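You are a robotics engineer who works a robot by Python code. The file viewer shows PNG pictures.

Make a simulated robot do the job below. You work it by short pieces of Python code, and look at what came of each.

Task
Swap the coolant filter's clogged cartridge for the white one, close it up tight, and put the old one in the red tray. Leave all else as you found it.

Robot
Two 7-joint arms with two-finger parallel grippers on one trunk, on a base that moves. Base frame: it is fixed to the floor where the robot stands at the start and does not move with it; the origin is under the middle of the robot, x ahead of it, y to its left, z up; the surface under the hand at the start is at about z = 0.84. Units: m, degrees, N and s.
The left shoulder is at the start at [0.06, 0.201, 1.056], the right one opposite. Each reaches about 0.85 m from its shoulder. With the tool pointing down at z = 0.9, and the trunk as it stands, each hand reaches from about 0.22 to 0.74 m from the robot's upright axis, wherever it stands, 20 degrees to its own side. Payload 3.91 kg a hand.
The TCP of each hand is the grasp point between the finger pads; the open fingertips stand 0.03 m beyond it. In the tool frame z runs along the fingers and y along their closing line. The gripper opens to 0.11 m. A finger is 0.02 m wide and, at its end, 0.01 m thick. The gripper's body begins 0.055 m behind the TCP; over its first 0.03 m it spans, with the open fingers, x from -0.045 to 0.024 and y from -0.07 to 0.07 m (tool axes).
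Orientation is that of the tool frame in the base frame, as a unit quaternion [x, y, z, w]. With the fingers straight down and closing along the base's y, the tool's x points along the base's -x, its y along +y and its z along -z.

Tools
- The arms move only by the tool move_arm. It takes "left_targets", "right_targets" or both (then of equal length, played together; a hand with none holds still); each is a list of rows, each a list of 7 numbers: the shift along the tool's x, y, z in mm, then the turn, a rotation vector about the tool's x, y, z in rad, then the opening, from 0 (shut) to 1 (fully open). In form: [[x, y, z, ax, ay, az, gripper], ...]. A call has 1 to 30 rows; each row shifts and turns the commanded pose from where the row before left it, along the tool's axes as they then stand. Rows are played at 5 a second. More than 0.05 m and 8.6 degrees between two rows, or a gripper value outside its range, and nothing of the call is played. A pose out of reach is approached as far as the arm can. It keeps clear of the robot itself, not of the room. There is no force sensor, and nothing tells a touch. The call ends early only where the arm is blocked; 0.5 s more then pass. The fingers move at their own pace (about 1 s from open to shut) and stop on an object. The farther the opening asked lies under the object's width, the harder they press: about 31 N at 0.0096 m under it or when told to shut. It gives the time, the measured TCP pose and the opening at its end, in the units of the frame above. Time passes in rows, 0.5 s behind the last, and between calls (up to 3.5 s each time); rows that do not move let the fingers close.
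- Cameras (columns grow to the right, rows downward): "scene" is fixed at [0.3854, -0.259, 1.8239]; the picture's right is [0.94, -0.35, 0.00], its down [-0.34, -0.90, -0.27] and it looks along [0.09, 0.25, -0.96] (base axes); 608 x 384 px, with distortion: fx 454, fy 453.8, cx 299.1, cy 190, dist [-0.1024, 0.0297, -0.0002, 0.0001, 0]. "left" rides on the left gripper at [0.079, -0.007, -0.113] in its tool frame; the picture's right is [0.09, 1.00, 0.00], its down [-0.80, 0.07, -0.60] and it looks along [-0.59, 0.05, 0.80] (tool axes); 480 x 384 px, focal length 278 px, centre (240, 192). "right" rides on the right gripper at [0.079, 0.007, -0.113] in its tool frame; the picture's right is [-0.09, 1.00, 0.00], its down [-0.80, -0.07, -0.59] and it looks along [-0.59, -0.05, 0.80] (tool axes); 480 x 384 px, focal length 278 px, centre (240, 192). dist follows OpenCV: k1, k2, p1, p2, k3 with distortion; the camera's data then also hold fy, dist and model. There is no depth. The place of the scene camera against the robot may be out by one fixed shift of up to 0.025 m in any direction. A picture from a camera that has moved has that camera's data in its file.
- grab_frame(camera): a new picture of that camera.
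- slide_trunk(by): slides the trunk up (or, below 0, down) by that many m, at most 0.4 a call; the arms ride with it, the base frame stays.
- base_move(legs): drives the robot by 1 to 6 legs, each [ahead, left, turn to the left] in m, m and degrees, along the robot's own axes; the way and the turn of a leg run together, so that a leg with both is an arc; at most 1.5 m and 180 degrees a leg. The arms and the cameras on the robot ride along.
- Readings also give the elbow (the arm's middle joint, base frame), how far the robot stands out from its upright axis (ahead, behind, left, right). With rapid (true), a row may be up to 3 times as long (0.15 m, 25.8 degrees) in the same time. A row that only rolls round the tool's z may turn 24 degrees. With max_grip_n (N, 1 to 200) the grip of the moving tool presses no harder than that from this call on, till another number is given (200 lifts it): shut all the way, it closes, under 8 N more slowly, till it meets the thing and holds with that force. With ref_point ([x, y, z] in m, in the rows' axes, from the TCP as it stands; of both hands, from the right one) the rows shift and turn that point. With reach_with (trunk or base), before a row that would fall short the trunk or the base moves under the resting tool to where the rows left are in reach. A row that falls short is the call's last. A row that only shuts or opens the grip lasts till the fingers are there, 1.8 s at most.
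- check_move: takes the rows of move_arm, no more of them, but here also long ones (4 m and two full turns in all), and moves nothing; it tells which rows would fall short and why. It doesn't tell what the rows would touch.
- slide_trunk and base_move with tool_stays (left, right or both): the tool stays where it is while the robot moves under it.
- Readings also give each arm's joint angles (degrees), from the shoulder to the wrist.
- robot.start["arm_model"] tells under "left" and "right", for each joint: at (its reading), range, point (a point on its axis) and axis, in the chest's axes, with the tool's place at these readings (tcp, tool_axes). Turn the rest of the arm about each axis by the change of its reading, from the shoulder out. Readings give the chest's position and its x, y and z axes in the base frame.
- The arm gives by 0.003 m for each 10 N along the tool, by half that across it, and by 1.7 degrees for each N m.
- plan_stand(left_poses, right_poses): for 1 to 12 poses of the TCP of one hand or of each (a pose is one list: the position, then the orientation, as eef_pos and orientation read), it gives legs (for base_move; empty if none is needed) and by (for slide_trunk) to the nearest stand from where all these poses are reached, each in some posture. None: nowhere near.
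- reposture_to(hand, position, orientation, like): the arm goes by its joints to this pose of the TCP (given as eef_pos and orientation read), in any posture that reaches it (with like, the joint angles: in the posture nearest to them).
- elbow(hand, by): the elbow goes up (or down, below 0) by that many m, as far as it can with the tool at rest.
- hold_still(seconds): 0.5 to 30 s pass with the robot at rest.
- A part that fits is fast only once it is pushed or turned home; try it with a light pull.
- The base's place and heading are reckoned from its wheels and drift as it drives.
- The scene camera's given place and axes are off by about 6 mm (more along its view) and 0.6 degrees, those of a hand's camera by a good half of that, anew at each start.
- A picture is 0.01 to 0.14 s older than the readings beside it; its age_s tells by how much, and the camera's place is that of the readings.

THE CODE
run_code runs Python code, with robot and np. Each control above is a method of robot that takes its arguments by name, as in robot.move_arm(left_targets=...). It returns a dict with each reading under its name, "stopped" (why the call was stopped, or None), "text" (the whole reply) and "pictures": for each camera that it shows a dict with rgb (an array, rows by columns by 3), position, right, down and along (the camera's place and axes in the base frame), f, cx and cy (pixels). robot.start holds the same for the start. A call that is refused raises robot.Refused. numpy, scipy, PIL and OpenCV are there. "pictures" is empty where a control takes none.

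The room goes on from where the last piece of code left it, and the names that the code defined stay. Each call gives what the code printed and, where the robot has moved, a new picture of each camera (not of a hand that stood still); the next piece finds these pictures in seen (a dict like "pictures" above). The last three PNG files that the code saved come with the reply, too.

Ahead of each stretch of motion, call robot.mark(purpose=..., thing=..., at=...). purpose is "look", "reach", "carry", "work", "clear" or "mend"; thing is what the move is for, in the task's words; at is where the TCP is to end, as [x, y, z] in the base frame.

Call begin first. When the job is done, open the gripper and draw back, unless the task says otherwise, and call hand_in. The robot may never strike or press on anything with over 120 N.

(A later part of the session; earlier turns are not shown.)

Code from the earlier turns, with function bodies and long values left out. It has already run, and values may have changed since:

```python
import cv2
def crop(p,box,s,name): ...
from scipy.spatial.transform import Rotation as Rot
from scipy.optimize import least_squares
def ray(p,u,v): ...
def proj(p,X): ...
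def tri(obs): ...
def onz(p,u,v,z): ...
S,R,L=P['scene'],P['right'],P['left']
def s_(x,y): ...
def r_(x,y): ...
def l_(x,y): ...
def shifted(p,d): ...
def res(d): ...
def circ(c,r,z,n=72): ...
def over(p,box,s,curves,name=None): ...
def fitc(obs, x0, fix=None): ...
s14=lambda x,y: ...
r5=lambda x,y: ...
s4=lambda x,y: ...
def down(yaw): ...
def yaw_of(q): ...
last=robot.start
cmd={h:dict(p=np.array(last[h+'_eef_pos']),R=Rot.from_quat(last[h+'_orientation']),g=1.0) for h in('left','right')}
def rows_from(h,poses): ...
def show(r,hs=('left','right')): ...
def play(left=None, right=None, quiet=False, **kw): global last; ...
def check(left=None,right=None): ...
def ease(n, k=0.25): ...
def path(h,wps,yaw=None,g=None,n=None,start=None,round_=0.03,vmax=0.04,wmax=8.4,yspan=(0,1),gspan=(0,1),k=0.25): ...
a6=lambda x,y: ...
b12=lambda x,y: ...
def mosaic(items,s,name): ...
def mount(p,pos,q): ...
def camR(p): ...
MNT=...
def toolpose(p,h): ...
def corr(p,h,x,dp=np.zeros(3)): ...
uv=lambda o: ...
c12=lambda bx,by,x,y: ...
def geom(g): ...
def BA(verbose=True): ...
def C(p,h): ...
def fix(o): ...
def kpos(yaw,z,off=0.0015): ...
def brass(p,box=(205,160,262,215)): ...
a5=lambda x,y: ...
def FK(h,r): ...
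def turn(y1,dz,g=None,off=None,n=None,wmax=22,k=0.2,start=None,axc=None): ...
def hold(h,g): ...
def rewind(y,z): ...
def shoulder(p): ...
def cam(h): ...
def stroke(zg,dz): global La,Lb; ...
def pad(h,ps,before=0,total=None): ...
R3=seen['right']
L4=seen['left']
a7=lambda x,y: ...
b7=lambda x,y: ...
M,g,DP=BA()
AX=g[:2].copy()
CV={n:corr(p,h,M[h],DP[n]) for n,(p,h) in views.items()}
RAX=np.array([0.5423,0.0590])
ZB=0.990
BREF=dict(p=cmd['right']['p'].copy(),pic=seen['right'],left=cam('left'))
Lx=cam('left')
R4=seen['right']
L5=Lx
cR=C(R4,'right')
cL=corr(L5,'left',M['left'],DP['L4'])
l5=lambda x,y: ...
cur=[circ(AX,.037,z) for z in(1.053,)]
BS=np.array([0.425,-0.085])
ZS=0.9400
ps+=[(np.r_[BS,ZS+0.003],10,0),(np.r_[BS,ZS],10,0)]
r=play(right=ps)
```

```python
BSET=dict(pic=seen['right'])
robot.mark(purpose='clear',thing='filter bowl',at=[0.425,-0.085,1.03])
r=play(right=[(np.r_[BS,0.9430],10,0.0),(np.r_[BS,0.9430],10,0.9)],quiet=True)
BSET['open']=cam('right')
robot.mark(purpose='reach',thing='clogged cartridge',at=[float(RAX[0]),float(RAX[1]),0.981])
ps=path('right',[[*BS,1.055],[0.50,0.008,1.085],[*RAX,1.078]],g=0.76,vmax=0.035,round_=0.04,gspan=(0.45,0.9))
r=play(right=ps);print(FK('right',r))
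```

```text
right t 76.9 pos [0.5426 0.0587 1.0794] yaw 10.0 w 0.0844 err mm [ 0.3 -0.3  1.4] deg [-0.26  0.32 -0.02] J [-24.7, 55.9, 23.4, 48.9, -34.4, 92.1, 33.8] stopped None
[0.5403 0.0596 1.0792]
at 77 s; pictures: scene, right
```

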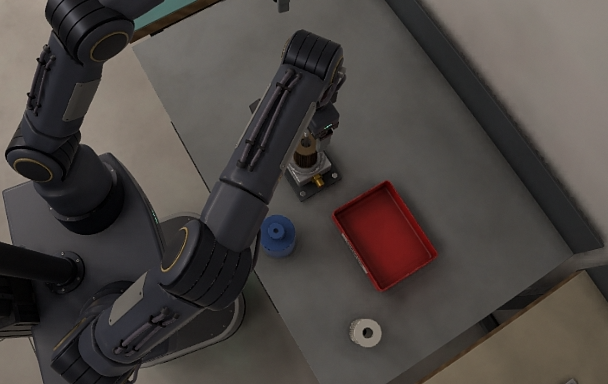

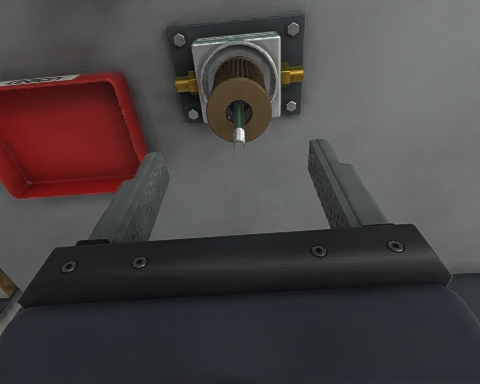

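```python
G=geom(g)
def blob(p,u0,rad):
    s=6;x0,y0=int(u0[0]-rad),int(u0[1]-rad);x1,y1=int(u0[0]+rad)+1,int(u0[1]+rad)+1
    if x0<0 or y0<0 or x1>p['rgb'].shape[1] or y1>p['rgb'].shape[0]: return None
    a=p['rgb'][y0:y1,x0:x1].astype(np.float32).min(2);a=cv2.resize(a,None,fx=s,fy=s,interpolation=cv2.INTER_CUBIC)
    c=a.shape[0]//2;hi=np.median(a[c-12:c+12,c-12:c+12]);lo=np.percentile(a,20)
    if hi-lo<20: return None
    n,lab,st,cen=cv2.connectedComponentsWithStats((a>(hi+lo)/2).astype('uint8'));l=lab[c,c]
    if l==0: return None
    m=lab==l
    if m[0].any() or m[-1].any() or m[:,0].any() or m[:,-1].any(): return None
    return np.array([x0+(cen[l][0]+.5)/s-.5,y0+(cen[l][1]+.5)/s-.5]),st[l][4]/s/s
def locate(p,h,use=('bnr','bnl','bfl','bfr'),verbose=True):
    c=C(p,h);o=[]
    for n in use:
        u=proj(c,G[n])[0];d=(G[n]-c['position'])@c['along'];rad=278*0.0062/d*1.35+2
        b=blob(p,u,rad)
        if b: b=blob(p,b[0],rad)
        if b: o.append((n,b[0],b[1]))
    t,Rt=toolpose(p,h)
    def camx(x):
        q=dict(c);Q=Rot.from_rotvec(x[3:]).as_matrix();q['position']=t+x[:3]+Q@(c['position']-t)
        for k in('right','down','along'): q[k]=Q@c[k]
        return q
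    f=lambda x:np.concatenate([(proj(camx(x),G[n])[0]-u)/.25 for n,u,_ in o]+[x[:3]/.0012,x[3:]/np.radians(.12)])
    x=least_squares(f,np.zeros(6),x_scale=.001).x
    if verbose: print([(n,u.round(2),round(a)) for n,u,a in o],'res',(f(x)[:2*len(o)]*.25).round(2),'\n tcp',(t+x[:3]).round(4),'d',(x[:3]*1000).round(1),np.degrees(x[3:]).round(2))
    return camx(x),t+x[:3],Rot.from_rotvec(x[3:]).as_matrix()@Rt
R5=seen['right']
for nm,p_ in(('R3',R3),('grip',BREF['pic']),('top',R4),('now',R5)):
    print(nm);c5,t5,Rt5=locate(p_,'right')
crop(R5,(170,5,315,165),7,'a.png')
L6=cam('left');cL6,_,_=locate(L6,'left');crop(L6,(330,25,480,185),6,'b.png')
```

```text
R3
[('bnr', array([177.75,  37.97]), 108), ('bnl', array([288.17,  26.97]), 117), ('bfl', array([286.93, 102.34]), 75)] res [-0.09 -0.01  0.04  0.04  0.01 -0.02] 
 tcp [0.5392 0.0621 1.0922] d [ 0.1 -0.6  0.4] [-0.03 -0.   -0.01]
grip
[('bnr', array([158.63,  53.79]), 191), ('bnl', array([308.56,  39.43]), 201)] res [-0.05  0.09  0.06 -0.07] 
 tcp [0.5427 0.0605 0.9919] d [-0.   0.4  0.9] [-0.    0.01  0.05]
top
[('bnr', array([189.39,  30.65]), 83), ('bnl', array([283.81,  21.23]), 86), ('bfl', array([283.17,  87.48]), 58)] res [-0.08 -0.03 -0.05 -0.08  0.08  0.09] 
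 tcp [0.5402 0.0583 1.1578] d [-1.  -1.2  0.4] [-0.06  0.05  0.02]
now
[('bnr', array([178.84,  39.44]), 117), ('bnl', array([293.  ,  28.39]), 123), ('bfl', array([291.07, 105.7 ]), 82), ('bfr', array([192.79, 114.15]), 76)] res [-0.24 -0.06  0.07 -0.11 -0.03  0.19  0.16 -0.02] 
 tcp [0.5419 0.0595 1.079 ] d [-1.3 -1.3  1.2] [-0.04  0.05  0.  ]
[('bnl', array([345.96, 117.96]), 49), ('bfl', array([350.57,  61.05]), 73), ('bfr', array([444.1 ,  46.45]), 78)] res [ 0.15  0.16  0.14 -0.01 -0.22 -0.05] 
 tcp [0.5718 0.2875 1.1655] d [-1.6 -0.8 -0.1] [ 0.    0.12 -0.02]
at 77 s; pictures: a.png, b.png
```

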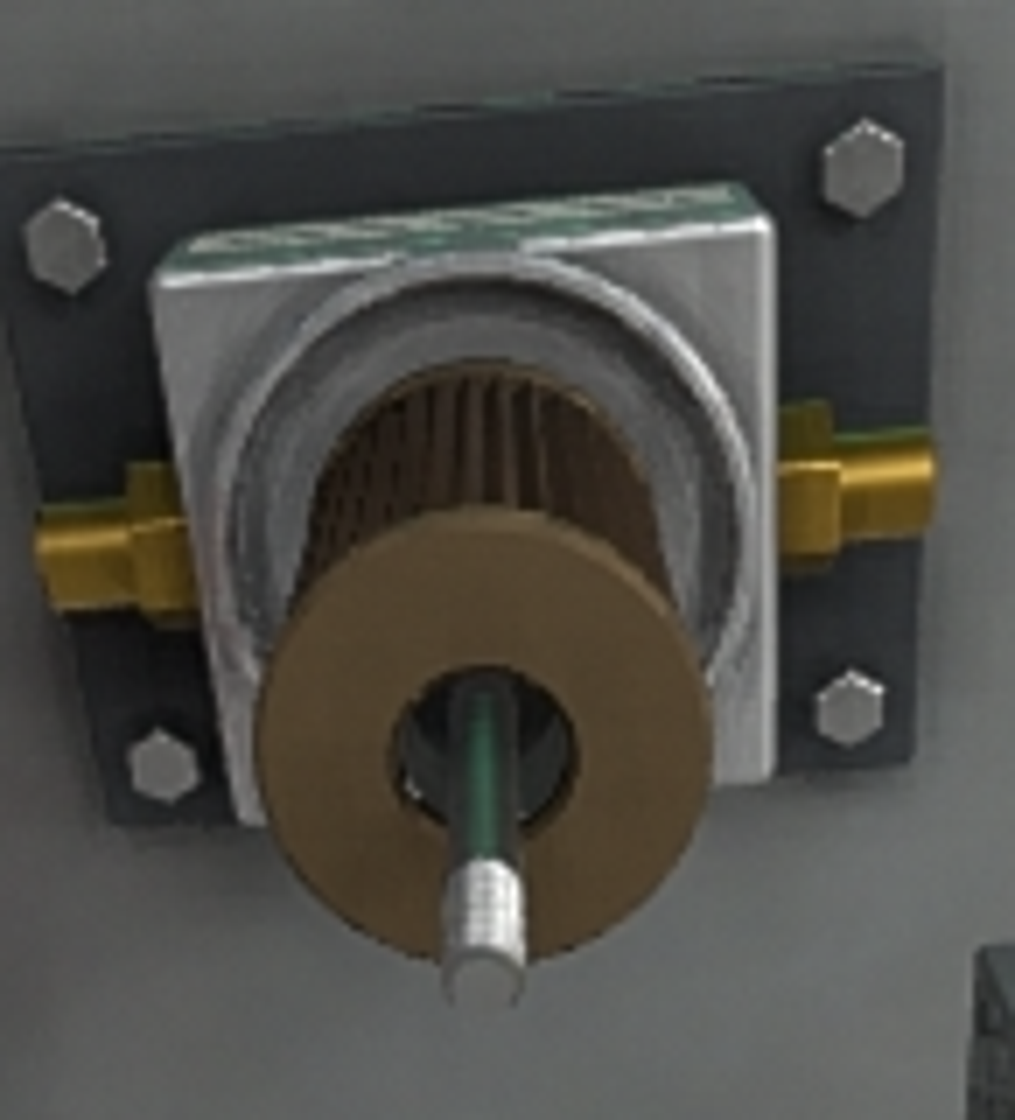

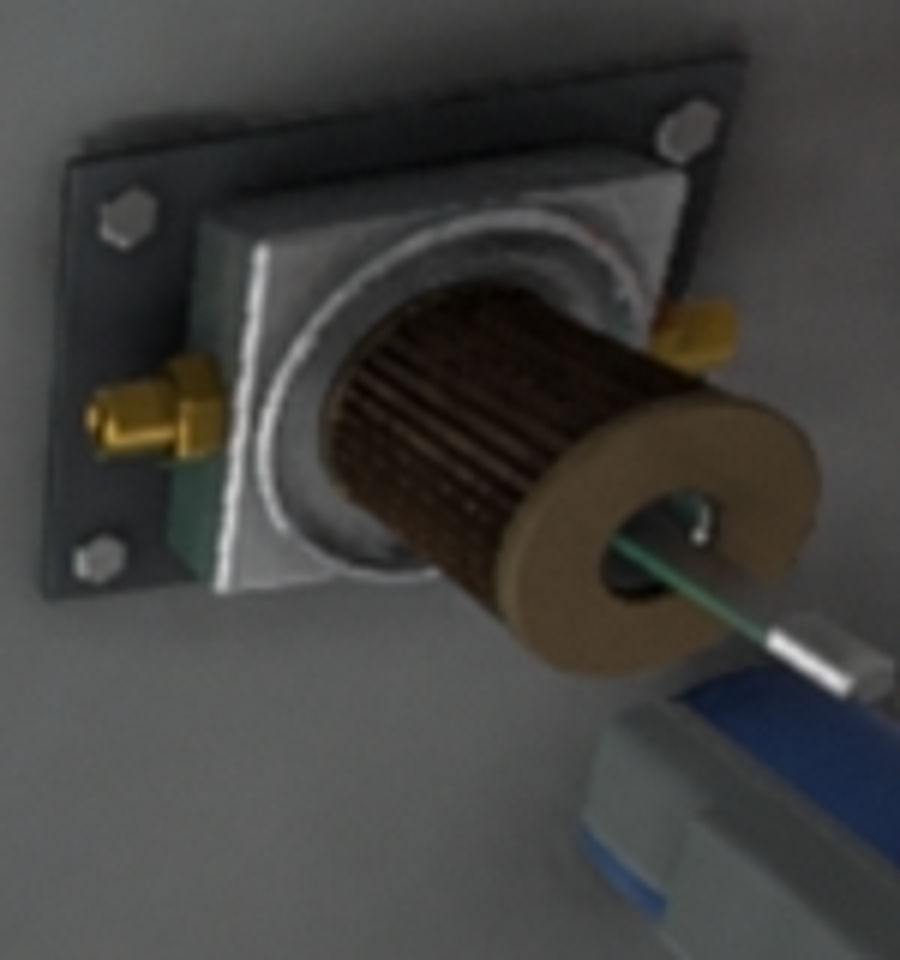

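```python
q7=lambda x,y:(c5,170+x/7-.5,5+y/7-.5);q6=lambda x,y:(cL6,330+x/6-.5,25+y/6-.5)
print('top',fitc([q7(*x) for x in[(256,750),(330,585),(485,525),(650,595),(713,750),(630,915),(340,915)]]+[q6(*x) for x in[(513,600),(580,460),(720,405),(820,480),(600,678)]],[.54,.06,.027,.975]))
print('hole',tri([q7(484,752),q6(661,547)]),'stud',tri([q7(483,983),q6(872,678)]))
print('bot',fitc([q7(*x) for x in[(480,355),(380,395),(600,400),(320,480),(650,475)]]+[q6(*x) for x in[(320,430),(370,325),(480,280)]],[.54,.06,.027,.89],{2:.027}))
OLDPIC=dict(R=R5,L=L6)
ZC=0.9805
ps=path('right',[[*(RAX+[-.0005,.0005]),ZC]],g=0.68,vmax=0.025)
ps+=[(ps[-1][0],10,0.0)]
r=play(right=ps);print(FK('right',r))
```

```text
top (array([0.5411, 0.0604, 0.0265, 0.9751]), array([-0.4, -0. ,  0.5,  0.7,  0.6, -0.2, -0.9, -1.4,  0.4,  0.1,  1. ,
       -0.4]))
hole (array([0.5407, 0.0599, 0.9741]), [1.1, 1.1]) stud (array([0.5414, 0.0597, 1.0313]), [1.3, 1.3])
bot (array([0.5411, 0.0608, 0.027 , 0.8885]), array([ 0.6, -0.1,  0.4, -0.4,  0.2, -1.3,  0.6,  0.2,  0. ]))
right t 79.6 pos [0.5418 0.0587 0.983 ] yaw 10.1 w 0.0516 err mm [-0.  -0.8  2.5] deg [-0.11 -0.01  0.1 ] J [-21.1, 58.8, 21.0, 61.0, -35.4, 77.4, 36.8] stopped None
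[0.5393 0.0593 0.9829]
at 80 s; pictures: scene, right
```

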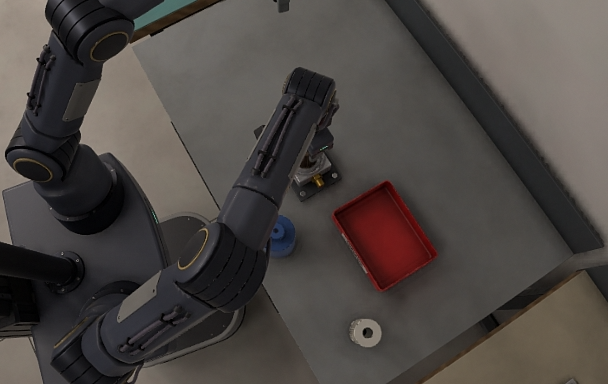

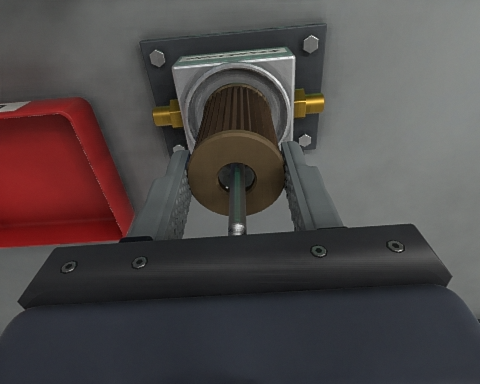

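```python
CREF=dict(p=cmd['right']['p'].copy(),pic=seen['right'],left=cam('left'));locate(CREF['pic'],'right')
cS=C(S,'scene')
TC=np.array([onz(cS,*s_(*xy)[1:],0.885) for xy in [(330,460),(549,319),(752,620),(520,768)]]);print(TC,TC.mean(0))
print(tri([(cS,)+s_(330,460)[1:],(CV['R3'],690/6-.5,55+135/6-.5)]),tri([(cS,)+s_(752,620)[1:],(CV['R3'],108/6-.5,55+832/6-.5)]))
robot.mark(purpose='carry',thing='clogged cartridge',at=[float(TC.mean(0)[0]),float(TC.mean(0)[1]),0.9375])
r=play(right=path('right',[CREF['p']+[0,0,0.165]],vmax=0.022,k=0.35));print(FK('right',r))
Lx=cam('left');crop(Lx,(330,25,480,225),5,'a.png')
```

```text
[('bnr', array([156.95,  57.7 ]), 196), ('bnl', array([310.65,  43.47]), 209)] res [-0.06  0.07  0.06 -0.03] 
 tcp [0.5418 0.0603 0.9836] d [ 0.9 -0.   1.1] [-0.01 -0.01  0.03]
[[ 0.5499 -0.0821  0.885 ]
 [ 0.6933 -0.0503  0.885 ]
 [ 0.7291 -0.2425  0.885 ]
 [ 0.5823 -0.2692  0.885 ]] [ 0.63865  -0.161025  0.885   ]
(array([ 0.553 , -0.0792,  0.8698]), [0.6, 0.6]) (array([ 0.7283, -0.243 ,  0.884 ]), [1.2, 1.2])
right t 82.3 pos [0.542  0.0589 1.1437] yaw 10.0 w 0.0516 err mm [ 0.2 -0.6 -1.8] deg [-0.11 -0.01 -0.02] J [-29.0, 56.3, 22.6, 35.8, -34.0, 103.2, 30.1] stopped None
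[0.5393 0.0591 1.1448]
at 82 s; pictures: scene, right, a.png
```

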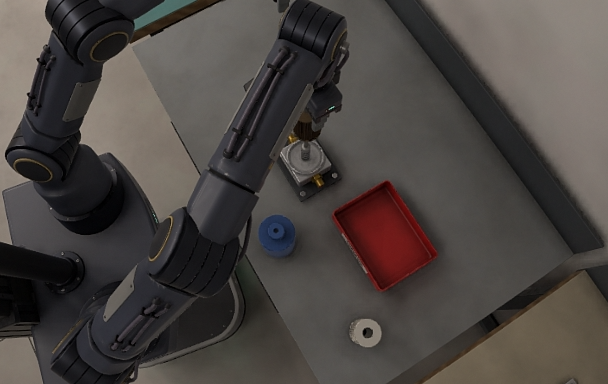

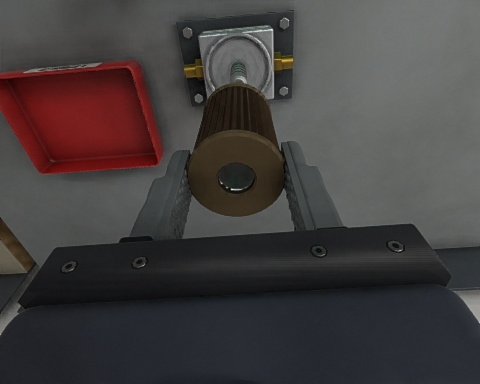

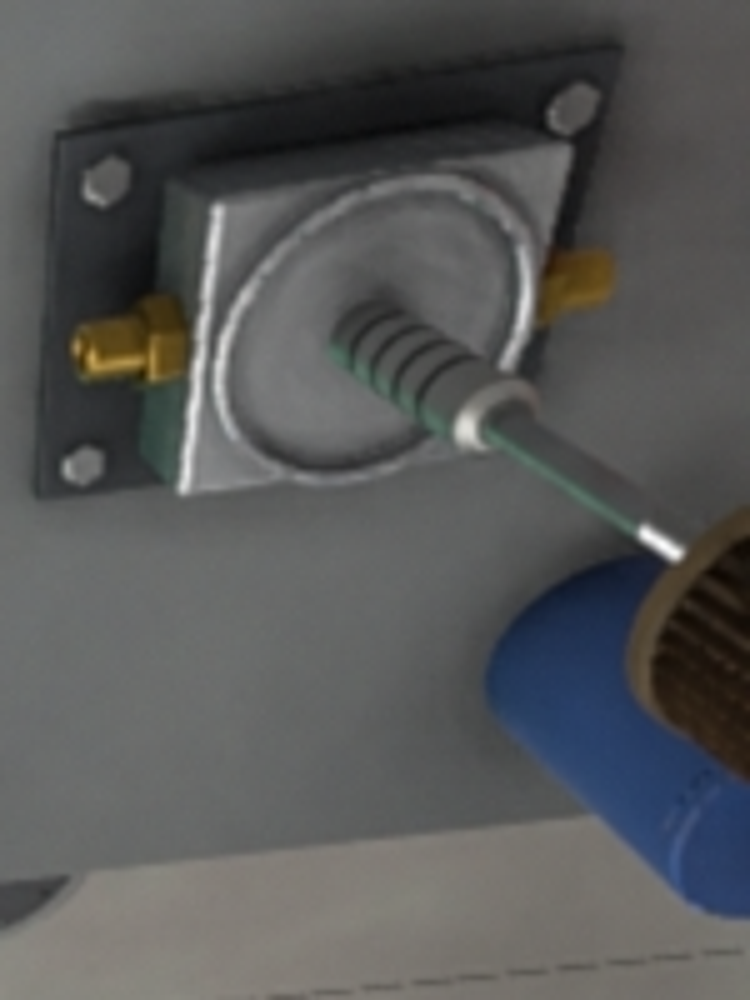

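```python
CTOP=dict(p=cmd['right']['p'].copy(),pic=seen['right'],left=Lx);locate(CTOP['pic'],'right')
TS=np.array([0.636,-0.160]);ZT=0.937
ps=path('right',[[0.615,-0.112,1.13],[*TS,1.03],[*TS,ZT+0.009]],vmax=0.034,round_=0.05,k=0.3)
ps+=[(np.r_[TS,ZT+0.004],10,0),(np.r_[TS,ZT],10,0)]
print(len(ps),check(right=ps))
r=play(right=ps);print(FK('right',r))
```

```text
[('bfl', array([283.5 ,  90.62]), 64), ('bfr', array([198.22,  97.98]), 61)] res [-0.06 -0.15  0.08  0.  ] 
 tcp [0.5403 0.0598 1.1445] d [-2.1  0.1 -1. ] [-0.    0.11  0.03]
16 every row is in reach
right t 85.6 pos [ 0.6345 -0.161   0.9424] yaw 10.0 w 0.0516 err mm [-1.5 -1.   5.4] deg [ 0.01 -0.11 -0.02] J [1.3, 58.5, 19.2, 53.5, -37.3, 76.4, 10.7] stopped None
[ 0.6342 -0.1596  0.9424]
at 86 s; pictures: scene, right
```

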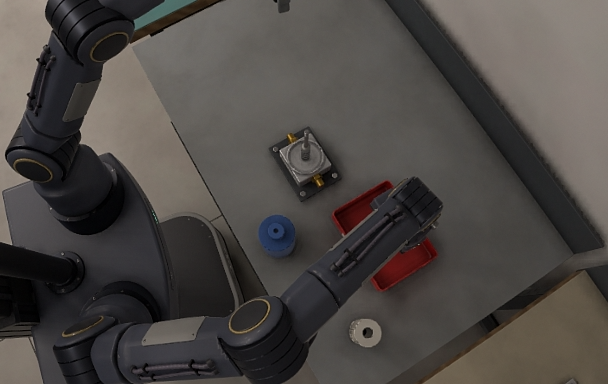

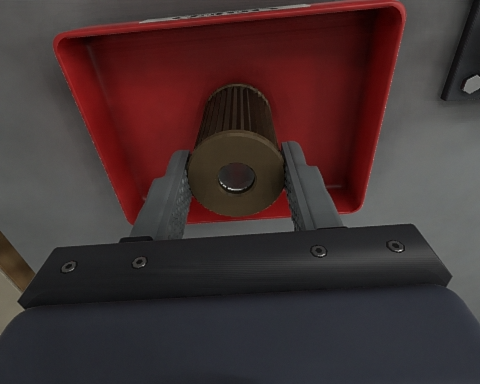

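```python
robot.mark(purpose='clear',thing='clogged cartridge',at=[0.636,-0.16,1.0])
r=play(right=[(np.r_[TS,0.940],10,0.0),(np.r_[TS,0.940],10,0.78)],quiet=True)
WP=np.array([0.5225,-0.3330])
robot.mark(purpose='reach',thing='white cartridge',at=[0.5225,-0.333,0.936])
ps=path('right',[[*TS,1.01],[*(WP+[0.015,0.025]),1.01],[*WP,0.985]],vmax=0.035,round_=0.035)
r=play(right=ps);print(FK('right',r))
```

```text
right t 89.6 pos [ 0.522  -0.3343  0.9841] yaw 10.0 w 0.0858 err mm [-0.5 -1.3 -0.9] deg [-0.11 -0.01 -0.02] J [22.6, 32.6, 20.0, 80.4, -33.0, 69.7, -3.7] stopped None
[ 0.5217 -0.3345  0.9865]
at 90 s; pictures: scene, right
```

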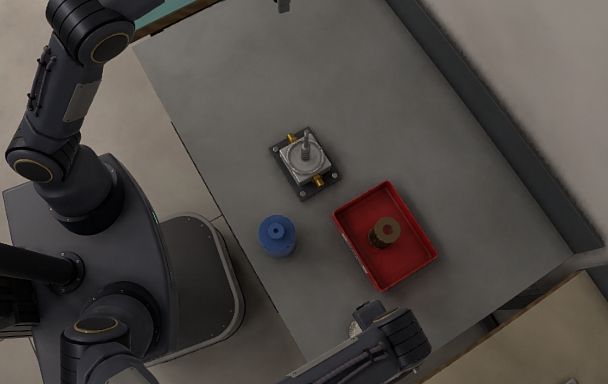

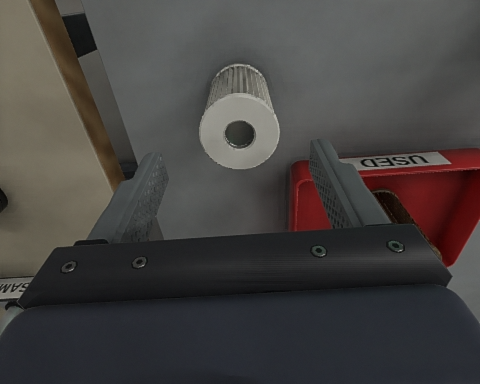

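```python
R6=seen['right']
def toolcam(p,h):
    # camera in a frame riding with the tool: x=-tool x, y=tool y, z=-tool z (z up), origin TCP
    F=np.diag([-1.,1,-1]);q=dict(p);q['position']=F@(MNT[h][0]+M[h][:3]);Mx=F@Rot.from_rotvec(M[h][3:]).as_matrix()@MNT[h][1]
    q['right'],q['down'],q['along']=Mx.T;return q
from scipy.ndimage import map_coordinates
def edgefit(c,x0,angs,chan,sign,fix=None,rng=3.0,it=3):
    # refine a horizontal circle (cx,cy,r,z) to picture edges; chan(img)->2D; sign +1: brighter inside
    im=chan(c['rgb'].astype(float));x=np.array(x0,float)
    for k in range(it):
        o=[];cen=proj(c,[x[0],x[1],x[3]])[0]
        for a in np.radians(angs):
            u=proj(c,[x[0]+x[2]*np.cos(a),x[1]+x[2]*np.sin(a),x[3]])[0];n=(u-cen)/np.linalg.norm(u-cen)
            s=np.arange(-rng,rng+.01,.1);f=lambda ss:map_coordinates(im,[u[1]+ss*n[1],u[0]+ss*n[0]],order=3,mode='nearest')
            d=(f(s-.6)-f(s+.6))*sign;i=d.argmax()
            if 0<i<len(s)-1:o.append((c,*(u+s[i]*n)))
        for j in range(2):
            x,e=fitc2(o,x,fix);keep=np.abs(e[:len(o)])<max(.25,2*e[:len(o)].std());o=[a for a,b in zip(o,keep) if b]
    return x,len(o),e[:len(o)].std().round(2)
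def fitc2(ob,x0,fix=None):
    rs=[ray(*o) for o in ob];O=np.array([a for a,b in rs]);D=np.array([b for a,b in rs])
    def f(x):
        X=O+D*((x[3]-O[:,2])/D[:,2])[:,None];out=list((np.hypot(X[:,0]-x[0],X[:,1]-x[1])-x[2])*1000)
        if fix: out+=[(x[i]-v)*1e5 for i,v in fix.items()]
        return np.array(out)
    r=least_squares(f,x0,x_scale=.001);return r.x,r.fun
lum=lambda a:a.mean(2)
tc=toolcam(R6,'right')
x,_=fitc2([(tc,199,131),(tc,239,95),(tc,279,131),(tc,240,169)],[0,0,.0265,-.057],{2:.0265});print(x)
xw,n_,e_=edgefit(tc,x,np.arange(-110,111,5),lum,1,{2:.0265});print('white top',(xw*1000).round(1),n_,e_)
xh,n_,e_=edgefit(tc,[xw[0],xw[1],.0105,xw[3]],np.arange(0,360,10),lum,-1,{3:xw[3]});print('white hole',(xh*1000).round(1),n_,e_)
tco=toolcam(CTOP['pic'],'right')
x,_=fitc2([(tco,189,174),(tco,236,133),(tco,285,174),(tco,237,216)],[0,0,.0265,-.009],{2:.0265});print(x)
xo,n_,e_=edgefit(tco,x,np.arange(-75,76,3),lambda a:a[...,0]-a[...,2],1,{2:.0265,3:-.0085});print('old top',(xo*1000).round(1),n_,e_)
xh,n_,e_=edgefit(tco,[xo[0],xo[1],.0105,xo[3]],np.arange(0,360,10),lambda a:a[...,0]-a[...,2],-1,{3:xo[3]});print('old hole',(xh*1000).round(1),n_,e_)
over(tc,(185,55,295,180),7,[circ(xw,.0265,xw[3]),circ(xw,.0265,xw[3]-.0865)],'a.png')
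over(tco,(175,70,300,230),6,[circ(xo,.0265,xo[3]),circ(xo,.0265,xo[3]-.0865)],'b.png')
```

```text
[-0.00495169  0.00224774  0.0265     -0.05416101]
white top [ -5.6   2.4  26.5 -53.4] 42 0.21
white hole [ -6.1   2.7   9.9 -53.4] 33 0.47
[-0.00082834  0.00058211  0.0265     -0.00889011]
old top [-0.8  0.  26.5 -8.5] 50 0.12
old hole [-2.3  0.2  9.7 -8.5] 32 0.4
at 90 s; pictures: a.png, b.png
```

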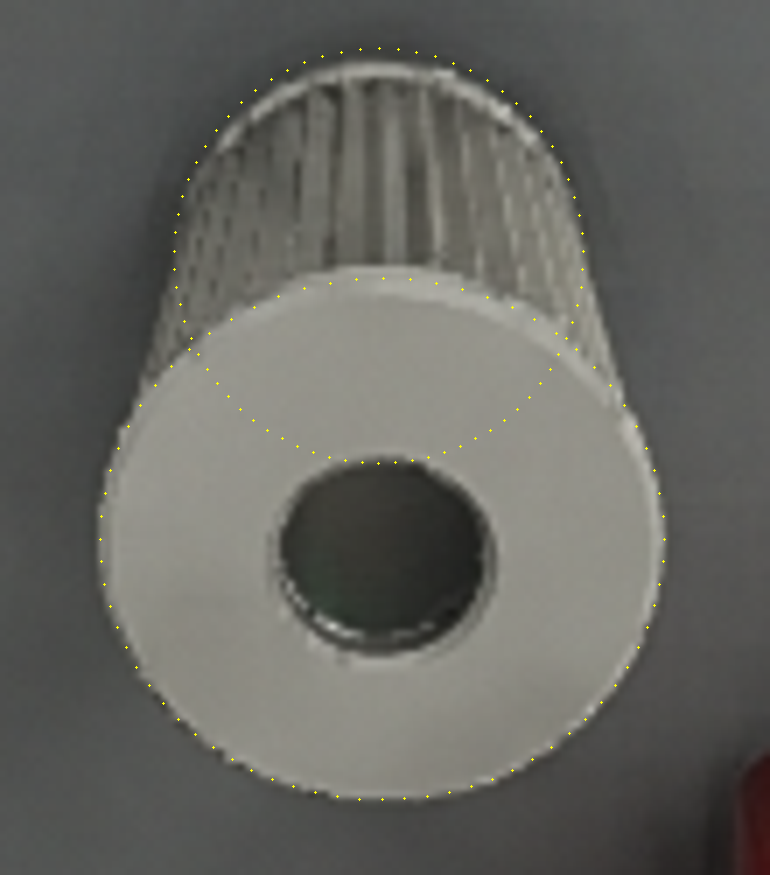

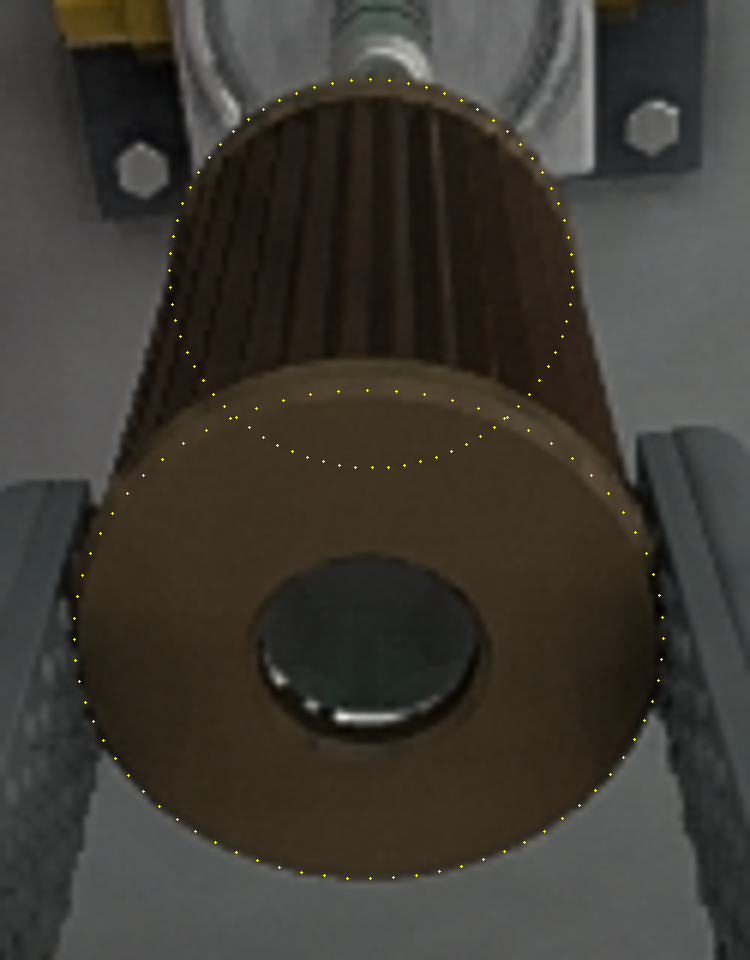

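```python
Rz10=Rot.from_euler('z',10,degrees=True)
tgt=cmd['right']['p']+Rz10.apply([-0.0034,0.0024,-0.0475]);print(tgt)
ps=path('right',[tgt+[0,0,0.025],tgt],g=0.68,vmax=0.018)
ps+=[(ps[-1][0],10,0.0)]
r=play(right=ps);print(FK('right',r))
R7=cam('right');tc=toolcam(R7,'right')
over(tc,(175,70,300,230),6,[circ(xo,.0265,xo[3]),circ(xo,.0265,xo[3]-.0865)],'a.png')
```

```text
[ 0.5187349  -0.33122687  0.9375    ]
right t 91.6 pos [ 0.5144 -0.3308  0.9648] yaw 10.1 w 0.0 err mm [-4.3  0.4 27.3] deg [ 0.69 -1.32  0.1 ] J [25.1, 33.7, 21.5, 83.3, -34.2, 65.3, -2.9] stopped None
[ 0.5142 -0.3308  0.966 ]
at 92 s; pictures: scene, right, left, a.png
```

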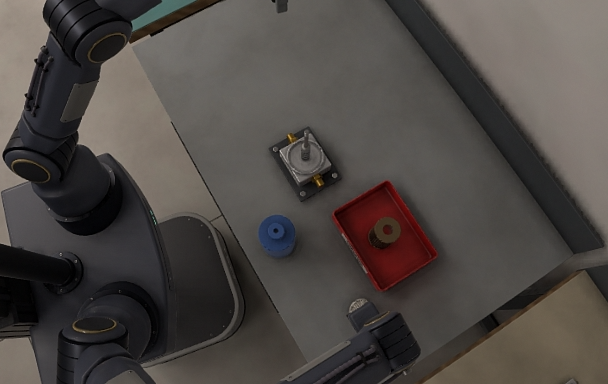

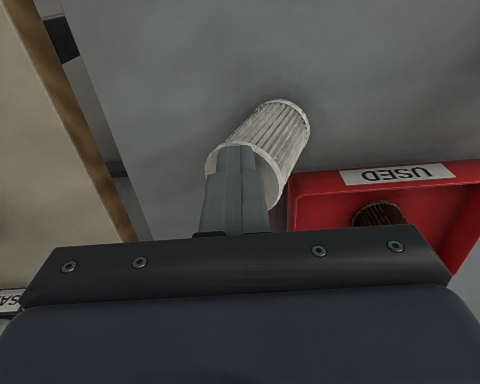

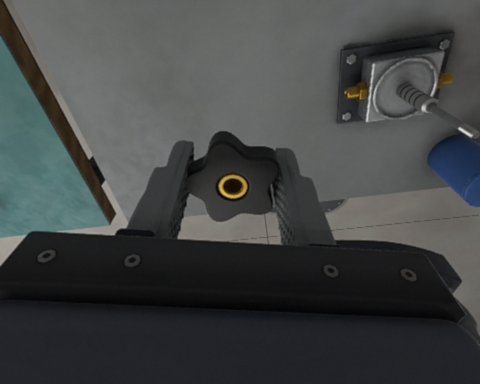

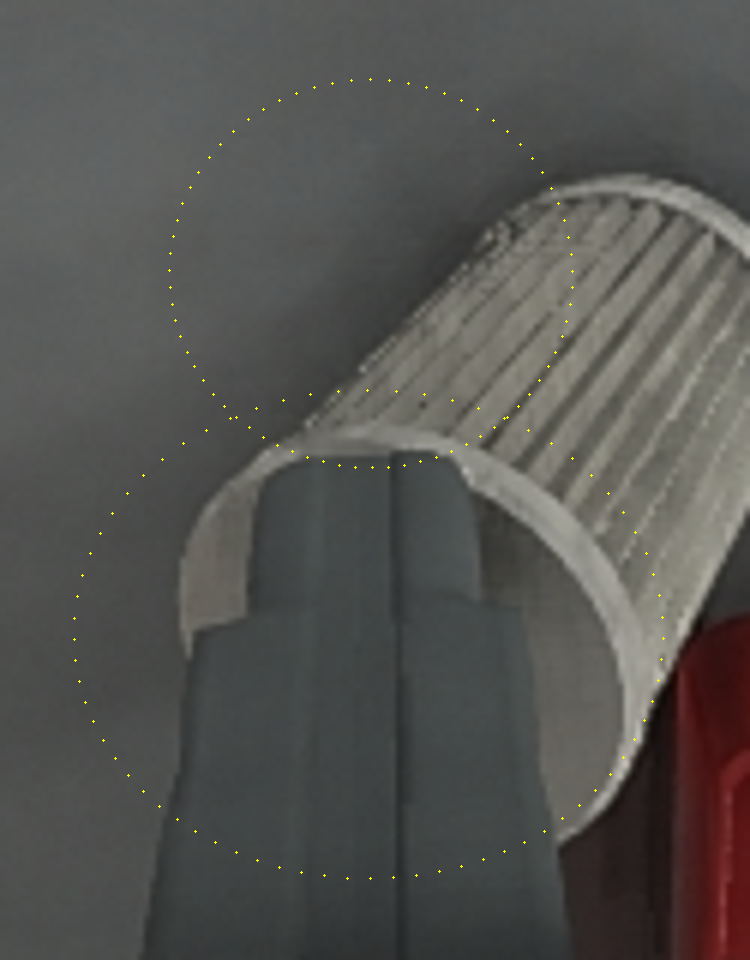

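```python
print(last['text'])
for x_ in ps: print(np.round(x_[0],4),x_[1],round(float(x_[2]),3))
crop(R7,(185,85,335,245),6,'a.png')
S7=cam('scene');mosaic([(S,(330,285,400,360)),(S7,(330,285,400,360))],10,'b.png')
```

```text
time: 91.6
left_eef_pos: [0.5678, 0.2874, 1.1664]
left_orientation: [1.0, -0.029, 0.003, 0.0]
left_width: 0.044
left_joint angles: [-21.9, 42.7, -50.5, 42.9, 12.6, 99.4, 161.6]
left_elbow: [0.2737, 0.2074, 1.319]
right_eef_pos: [0.5144, -0.3308, 0.9648]
right_orientation: [-0.088, 0.996, 0.005, 0.012]
right_width: 0.0
right_joint angles: [25.1, 33.7, 21.5, 83.3, -34.2, 65.3, -2.9]
right_elbow: [0.2286, -0.3724, 1.2929]
right joints allow a turn about the tool's z of: [240.0, -180.0]
trunk travel left (down, up): [-0.5, 0.09]
robot x, y, heading: [0.0001, 0.0009, 0.2]
stands out: [0.67, 0.287, 0.346, 0.44]
chest position: [-0.0023, 0.0017, 1.0561]
chest axes: [[1.0, -0.0004, 0.0021], [0.0004, 1.0, -0.0012], [-0.0021, 0.0012, 1.0]]
[ 0.521  -0.3323  0.9757] 10.0 0.76
[ 0.5191 -0.3314  0.9614] 10.0 0.73
[ 0.5187 -0.3312  0.9469] 10.0 0.7
[ 0.5187 -0.3312  0.9375] 10.0 0.68
[ 0.5187 -0.3312  0.9375] 10 0.0
at 92 s; pictures: a.png, b.png
```

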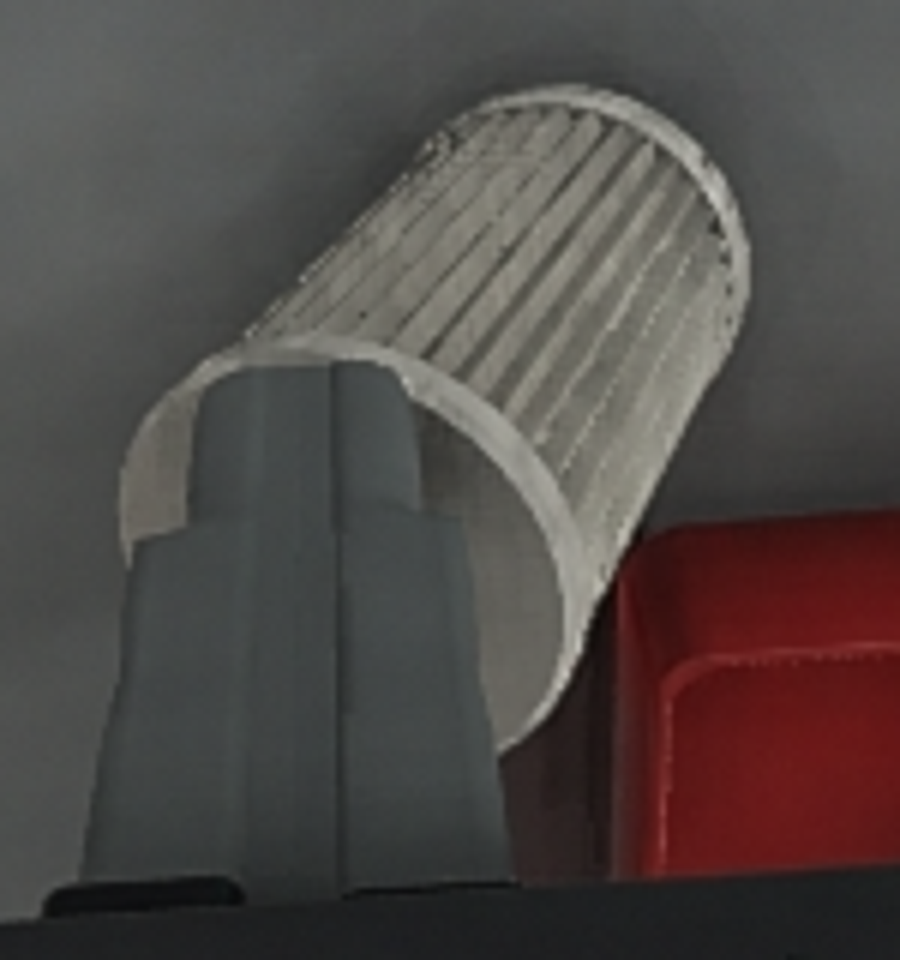

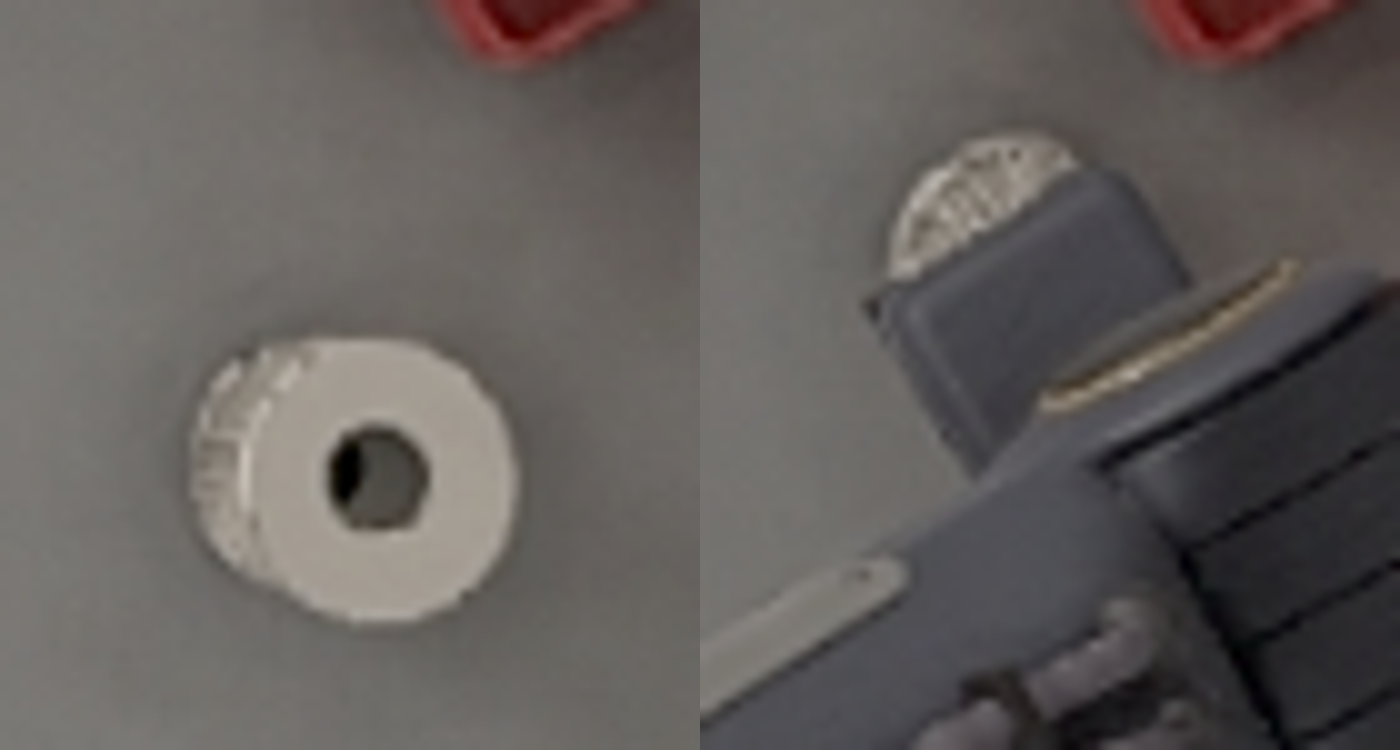

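```python
c7=C(R7,'right');w6=lambda x,y:(c7,185+x/6-.5,85+y/6-.5)
botp=[w6(*x) for x in[(480,103),(570,85),(660,115),(725,185),(750,265),(735,350)]]
topp=[w6(*x) for x in[(120,510),(150,415),(400,378),(480,440),(545,530),(565,630),(540,710),(510,745)]]
sb=[(cS,330+(x-700)/10-.5,285+y/10-.5) for x,y in[(888,260),(925,180),(1010,130),(1075,160)]]
def cyl(x):
    ax=np.array([x[2],x[3],1.]);ax/=np.linalg.norm(ax);th=np.arccos(ax[2]);b=np.array([x[0],x[1],0.8426+.0265*np.sin(th)+x[4]]);return b,ax,th
def f(x):
    b,ax,th=cyl(x);out=[]
    for pts_,c_,w in((botp,b,1),(topp,b+ax*.0865,1),(sb,b,.3)):
        for o_ in pts_:
            o,d=ray(*o_);X=o+d*((c_-o)@ax)/(d@ax);out.append(w*(np.linalg.norm(X-c_)-.0265)*1000)
    return np.array(out+[x[4]*500])
rs=least_squares(f,[.52,-.29,-.1,-.4,0],x_scale=.001);b,ax,th=cyl(rs.x)
print(b.round(4),ax.round(3),np.degrees(th),rs.x[4],rs.fun.round(1),'top',(b+ax*.0865).round(4))
dn=np.r_[ax[:2]/np.linalg.norm(ax[:2]),0];piv=b+.0265*(np.cos(th)*dn-np.sin(th)*np.array([0,0,1]));UP=piv-.0265*dn
print('pivot',piv.round(4),'upright centre',UP.round(4),'COM vs pivot along lean (mm)',((b+ax*.043-piv)@dn*1000).round(1))
t,Rt=toolpose(R7,'right');print('tip',t+Rt@[0,0,.03])
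```

```text
[ 0.5317 -0.2917  0.8538] [ 0.023 -0.416  0.909] 24.629167070730496 0.00012112345954415655 [ 0.5  0.3  0.1 -0.2 -0.1  0.4 -0.  -0.   0.5 -0.2 -0.2 -0.2  0.1  0.5
 -0.8 -0.3  1.   0.4  0.1] top [ 0.5337 -0.3277  0.9324]
pivot [ 0.533  -0.3157  0.8427] upright centre [ 0.5316 -0.2893  0.8427] COM vs pivot along lean (mm) -6.2
tip [ 0.516381   -0.33161895  0.93555312]
at 92 s; pictures: none, as the robot has not moved
```

```python
p0=cmd['right']['p'].copy()
robot.mark(purpose='mend',thing='white cartridge',at=[0.531,-0.290,0.985])
ps=[(p0+[0,0,dz],10,0) for dz in(0.008,0.017,0.024)]
for s in ease(7): ps.append((p0+[-0.001*s,0.038*s,0.024-0.0055*s*s],10,0))
q=ps[-1][0]
ps+=[(q+[0,0,0.007],10,0),(q+[0.003,0.001,0.016],10,0),(q+[0.009,0.002,0.025],10,0.45),(np.array([0.5316,-0.2898,0.985]),10,0.85),(np.array([0.5316,-0.2898,0.985]),10,0.85)]
r=play(right=ps);print(FK('right',r))
```

```text
right t 95.0 pos [ 0.5302 -0.2892  0.9854] yaw 10.1 w 0.0938 err mm [-1.4  0.6  0.4] deg [0.  0.  0.1] J [17.9, 34.3, 20.9, 80.8, -34.1, 70.1, 2.4] stopped None
[ 0.5297 -0.2899  0.988 ]
at 95 s; pictures: scene, right, left
```

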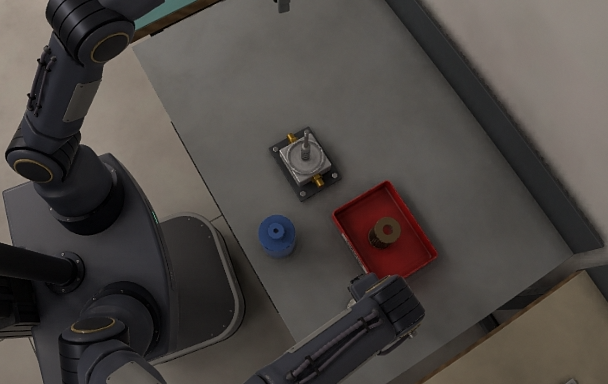

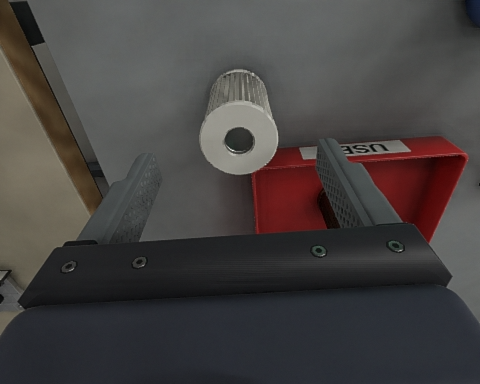

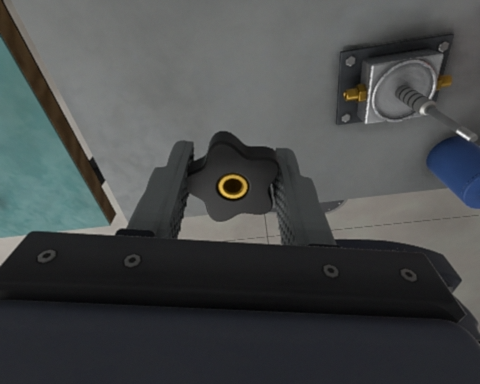

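```python
R8=cam('right');tc=toolcam(R8,'right')
xw,n_,e_=edgefit(tc,[.001,.002,.0265,-.0565],np.arange(-110,111,5),lum,1,{3:-.0565},rng=5);print('white top',(xw*1000).round(1),n_,e_)
xh,n_,e_=edgefit(tc,[xw[0],xw[1],.0105,xw[3]],np.arange(0,360,10),lum,-1,{3:xw[3]});print('white hole',(xh*1000).round(1),n_,e_)
over(tc,(185,55,295,180),7,[circ(xw,.0265,xw[3]),circ(xw,.0265,xw[3]-.0865)],'a.png')
assert np.hypot(xw[0],xw[1])<0.006
tgt=cmd['right']['p']+Rz10.apply([xw[0]+0.0005,xw[1],-0.048]);print(tgt)
robot.mark(purpose='reach',thing='white cartridge',at=[float(v) for v in tgt])
ps=path('right',[tgt+[0,0,0.025],tgt],vmax=0.013)
r=play(right=ps);print(FK('right',r))
```

```text
white top [  0.7   1.5  26.8 -56.5] 39 0.16
white hole [  0.1   2.   10.2 -56.5] 31 0.54
[ 0.53248118 -0.28808935  0.937     ]
right t 96.4 pos [ 0.5328 -0.2888  0.9392] yaw 10.1 w 0.0938 err mm [ 0.3 -0.7  2.2] deg [0.  0.  0.1] J [18.4, 38.2, 19.0, 83.5, -36.0, 63.5, 4.1] stopped None
[ 0.5313 -0.2872  0.9398]
at 96 s; pictures: scene, right, a.png
```

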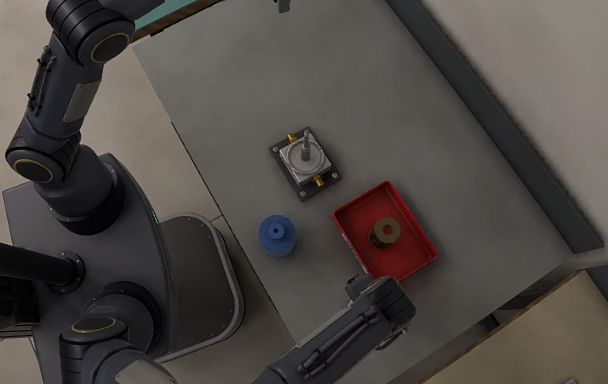

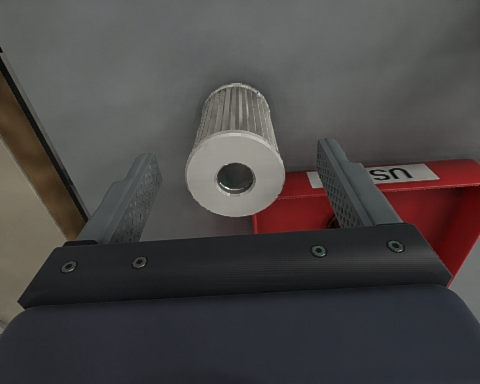

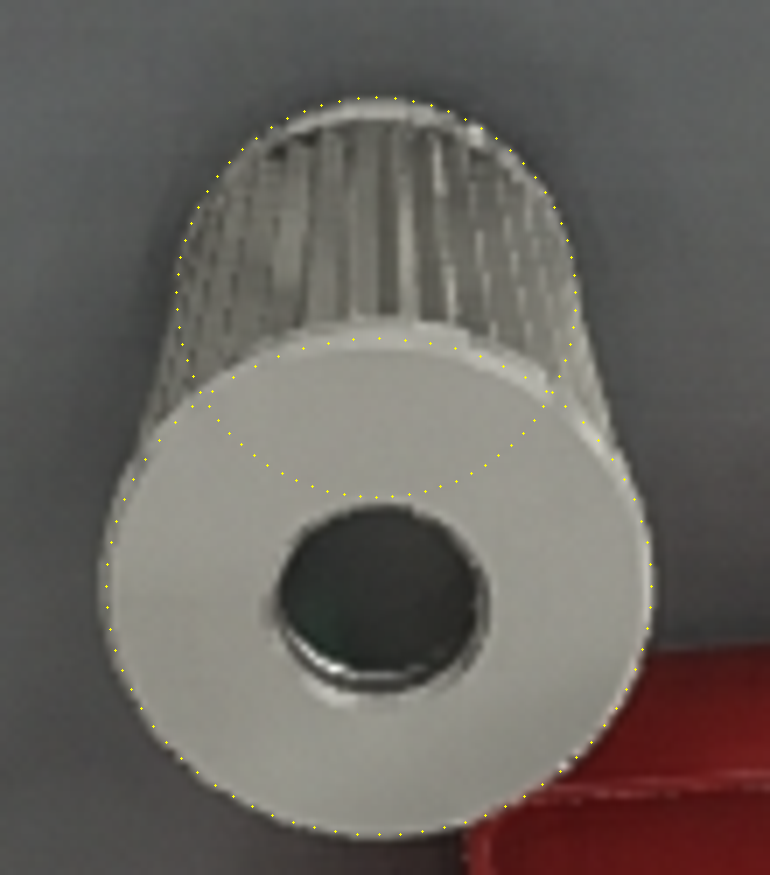

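```python
r=play(right=hold('right',0.0))
assert 0.049<r['right_width']<0.055
robot.mark(purpose='carry',thing='white cartridge',at=[float(v) for v in CREF['p']])
p0=cmd['right']['p']
ps=path('right',[p0+[0,0,0.10],[0.537,-0.08,1.155],CTOP['p']+[0,0,0.0]],vmax=0.04,round_=0.06)
print(len(ps),[(round(x_[0][1],3),round(x_[0][2],3)) for x_ in ps])
r=play(right=ps);print(FK('right',r))
R9=cam('right');c9,t9,Rt9=locate(R9,'right');locate(CTOP['pic'],'right');tc=toolcam(R9,'right')
over(tc,(175,10,300,230),5,[circ(xo,.0265,xo[3]),circ(xo,.0265,xo[3]-.0865)],'a.png')
Lx=cam('left');mosaic([(CTOP['left'],(400,90,480,200)),(Lx,(400,90,480,200))],8,'b.png')
```

```text
right t 97.8 pos [ 0.533  -0.2887  0.9395] yaw 10.1 w 0.0529 err mm [ 0.5 -0.6  2.5] deg [-0.1  -0.12  0.1 ] J [18.3, 38.1, 18.9, 83.6, -36.1, 63.4, 4.2] stopped None
15 [(np.float64(-0.288), np.float64(0.948)), (np.float64(-0.288), np.float64(0.969)), (np.float64(-0.287), np.float64(1.0)), (np.float64(-0.274), np.float64(1.035)), (np.float64(-0.247), np.float64(1.06)), (np.float64(-0.214), np.float64(1.079)), (np.float64(-0.181), np.float64(1.098)), (np.float64(-0.148), np.float64(1.117)), (np.float64(-0.114), np.float64(1.134)), (np.float64(-0.078), np.float64(1.146)), (np.float64(-0.041), np.float64(1.151)), (np.float64(-0.003), np.float64(1.15)), (np.float64(0.028), np.float64(1.148)), (np.float64(0.049), np.float64(1.146)), (np.float64(0.06), np.float64(1.146))]
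right t 101.3 pos [0.5392 0.0581 1.1479] yaw 10.0 w 0.0529 err mm [-2.6 -1.4  2.4] deg [ 0.02 -0.23 -0.02] J [-28.5, 55.9, 24.5, 36.2, -35.2, 103.5, 30.9] stopped None
[0.5388 0.0586 1.1479]
[('bnr', array([187.33,  32.69]), 87), ('bnl', array([283.55,  23.12]), 89), ('bfl', array([282.83,  90.29]), 63), ('bfr', array([198.37,  97.93]), 59)] res [-0.23 -0.01 -0.08 -0.06  0.12  0.1   0.17 -0.02] 
 tcp [0.5386 0.059  1.1479] d [-0.2 -1.   0.6] [-0.05  0.01  0.06]
[('bfl', array([283.5 ,  90.62]), 64), ('bfr', array([198.22,  97.98]), 61)] res [-0.06 -0.15  0.08  0.  ] 
 tcp [0.5403 0.0598 1.1445] d [-2.1  0.1 -1. ] [-0.    0.11  0.03]
at 101 s; pictures: scene, right, a.png, b.png
```

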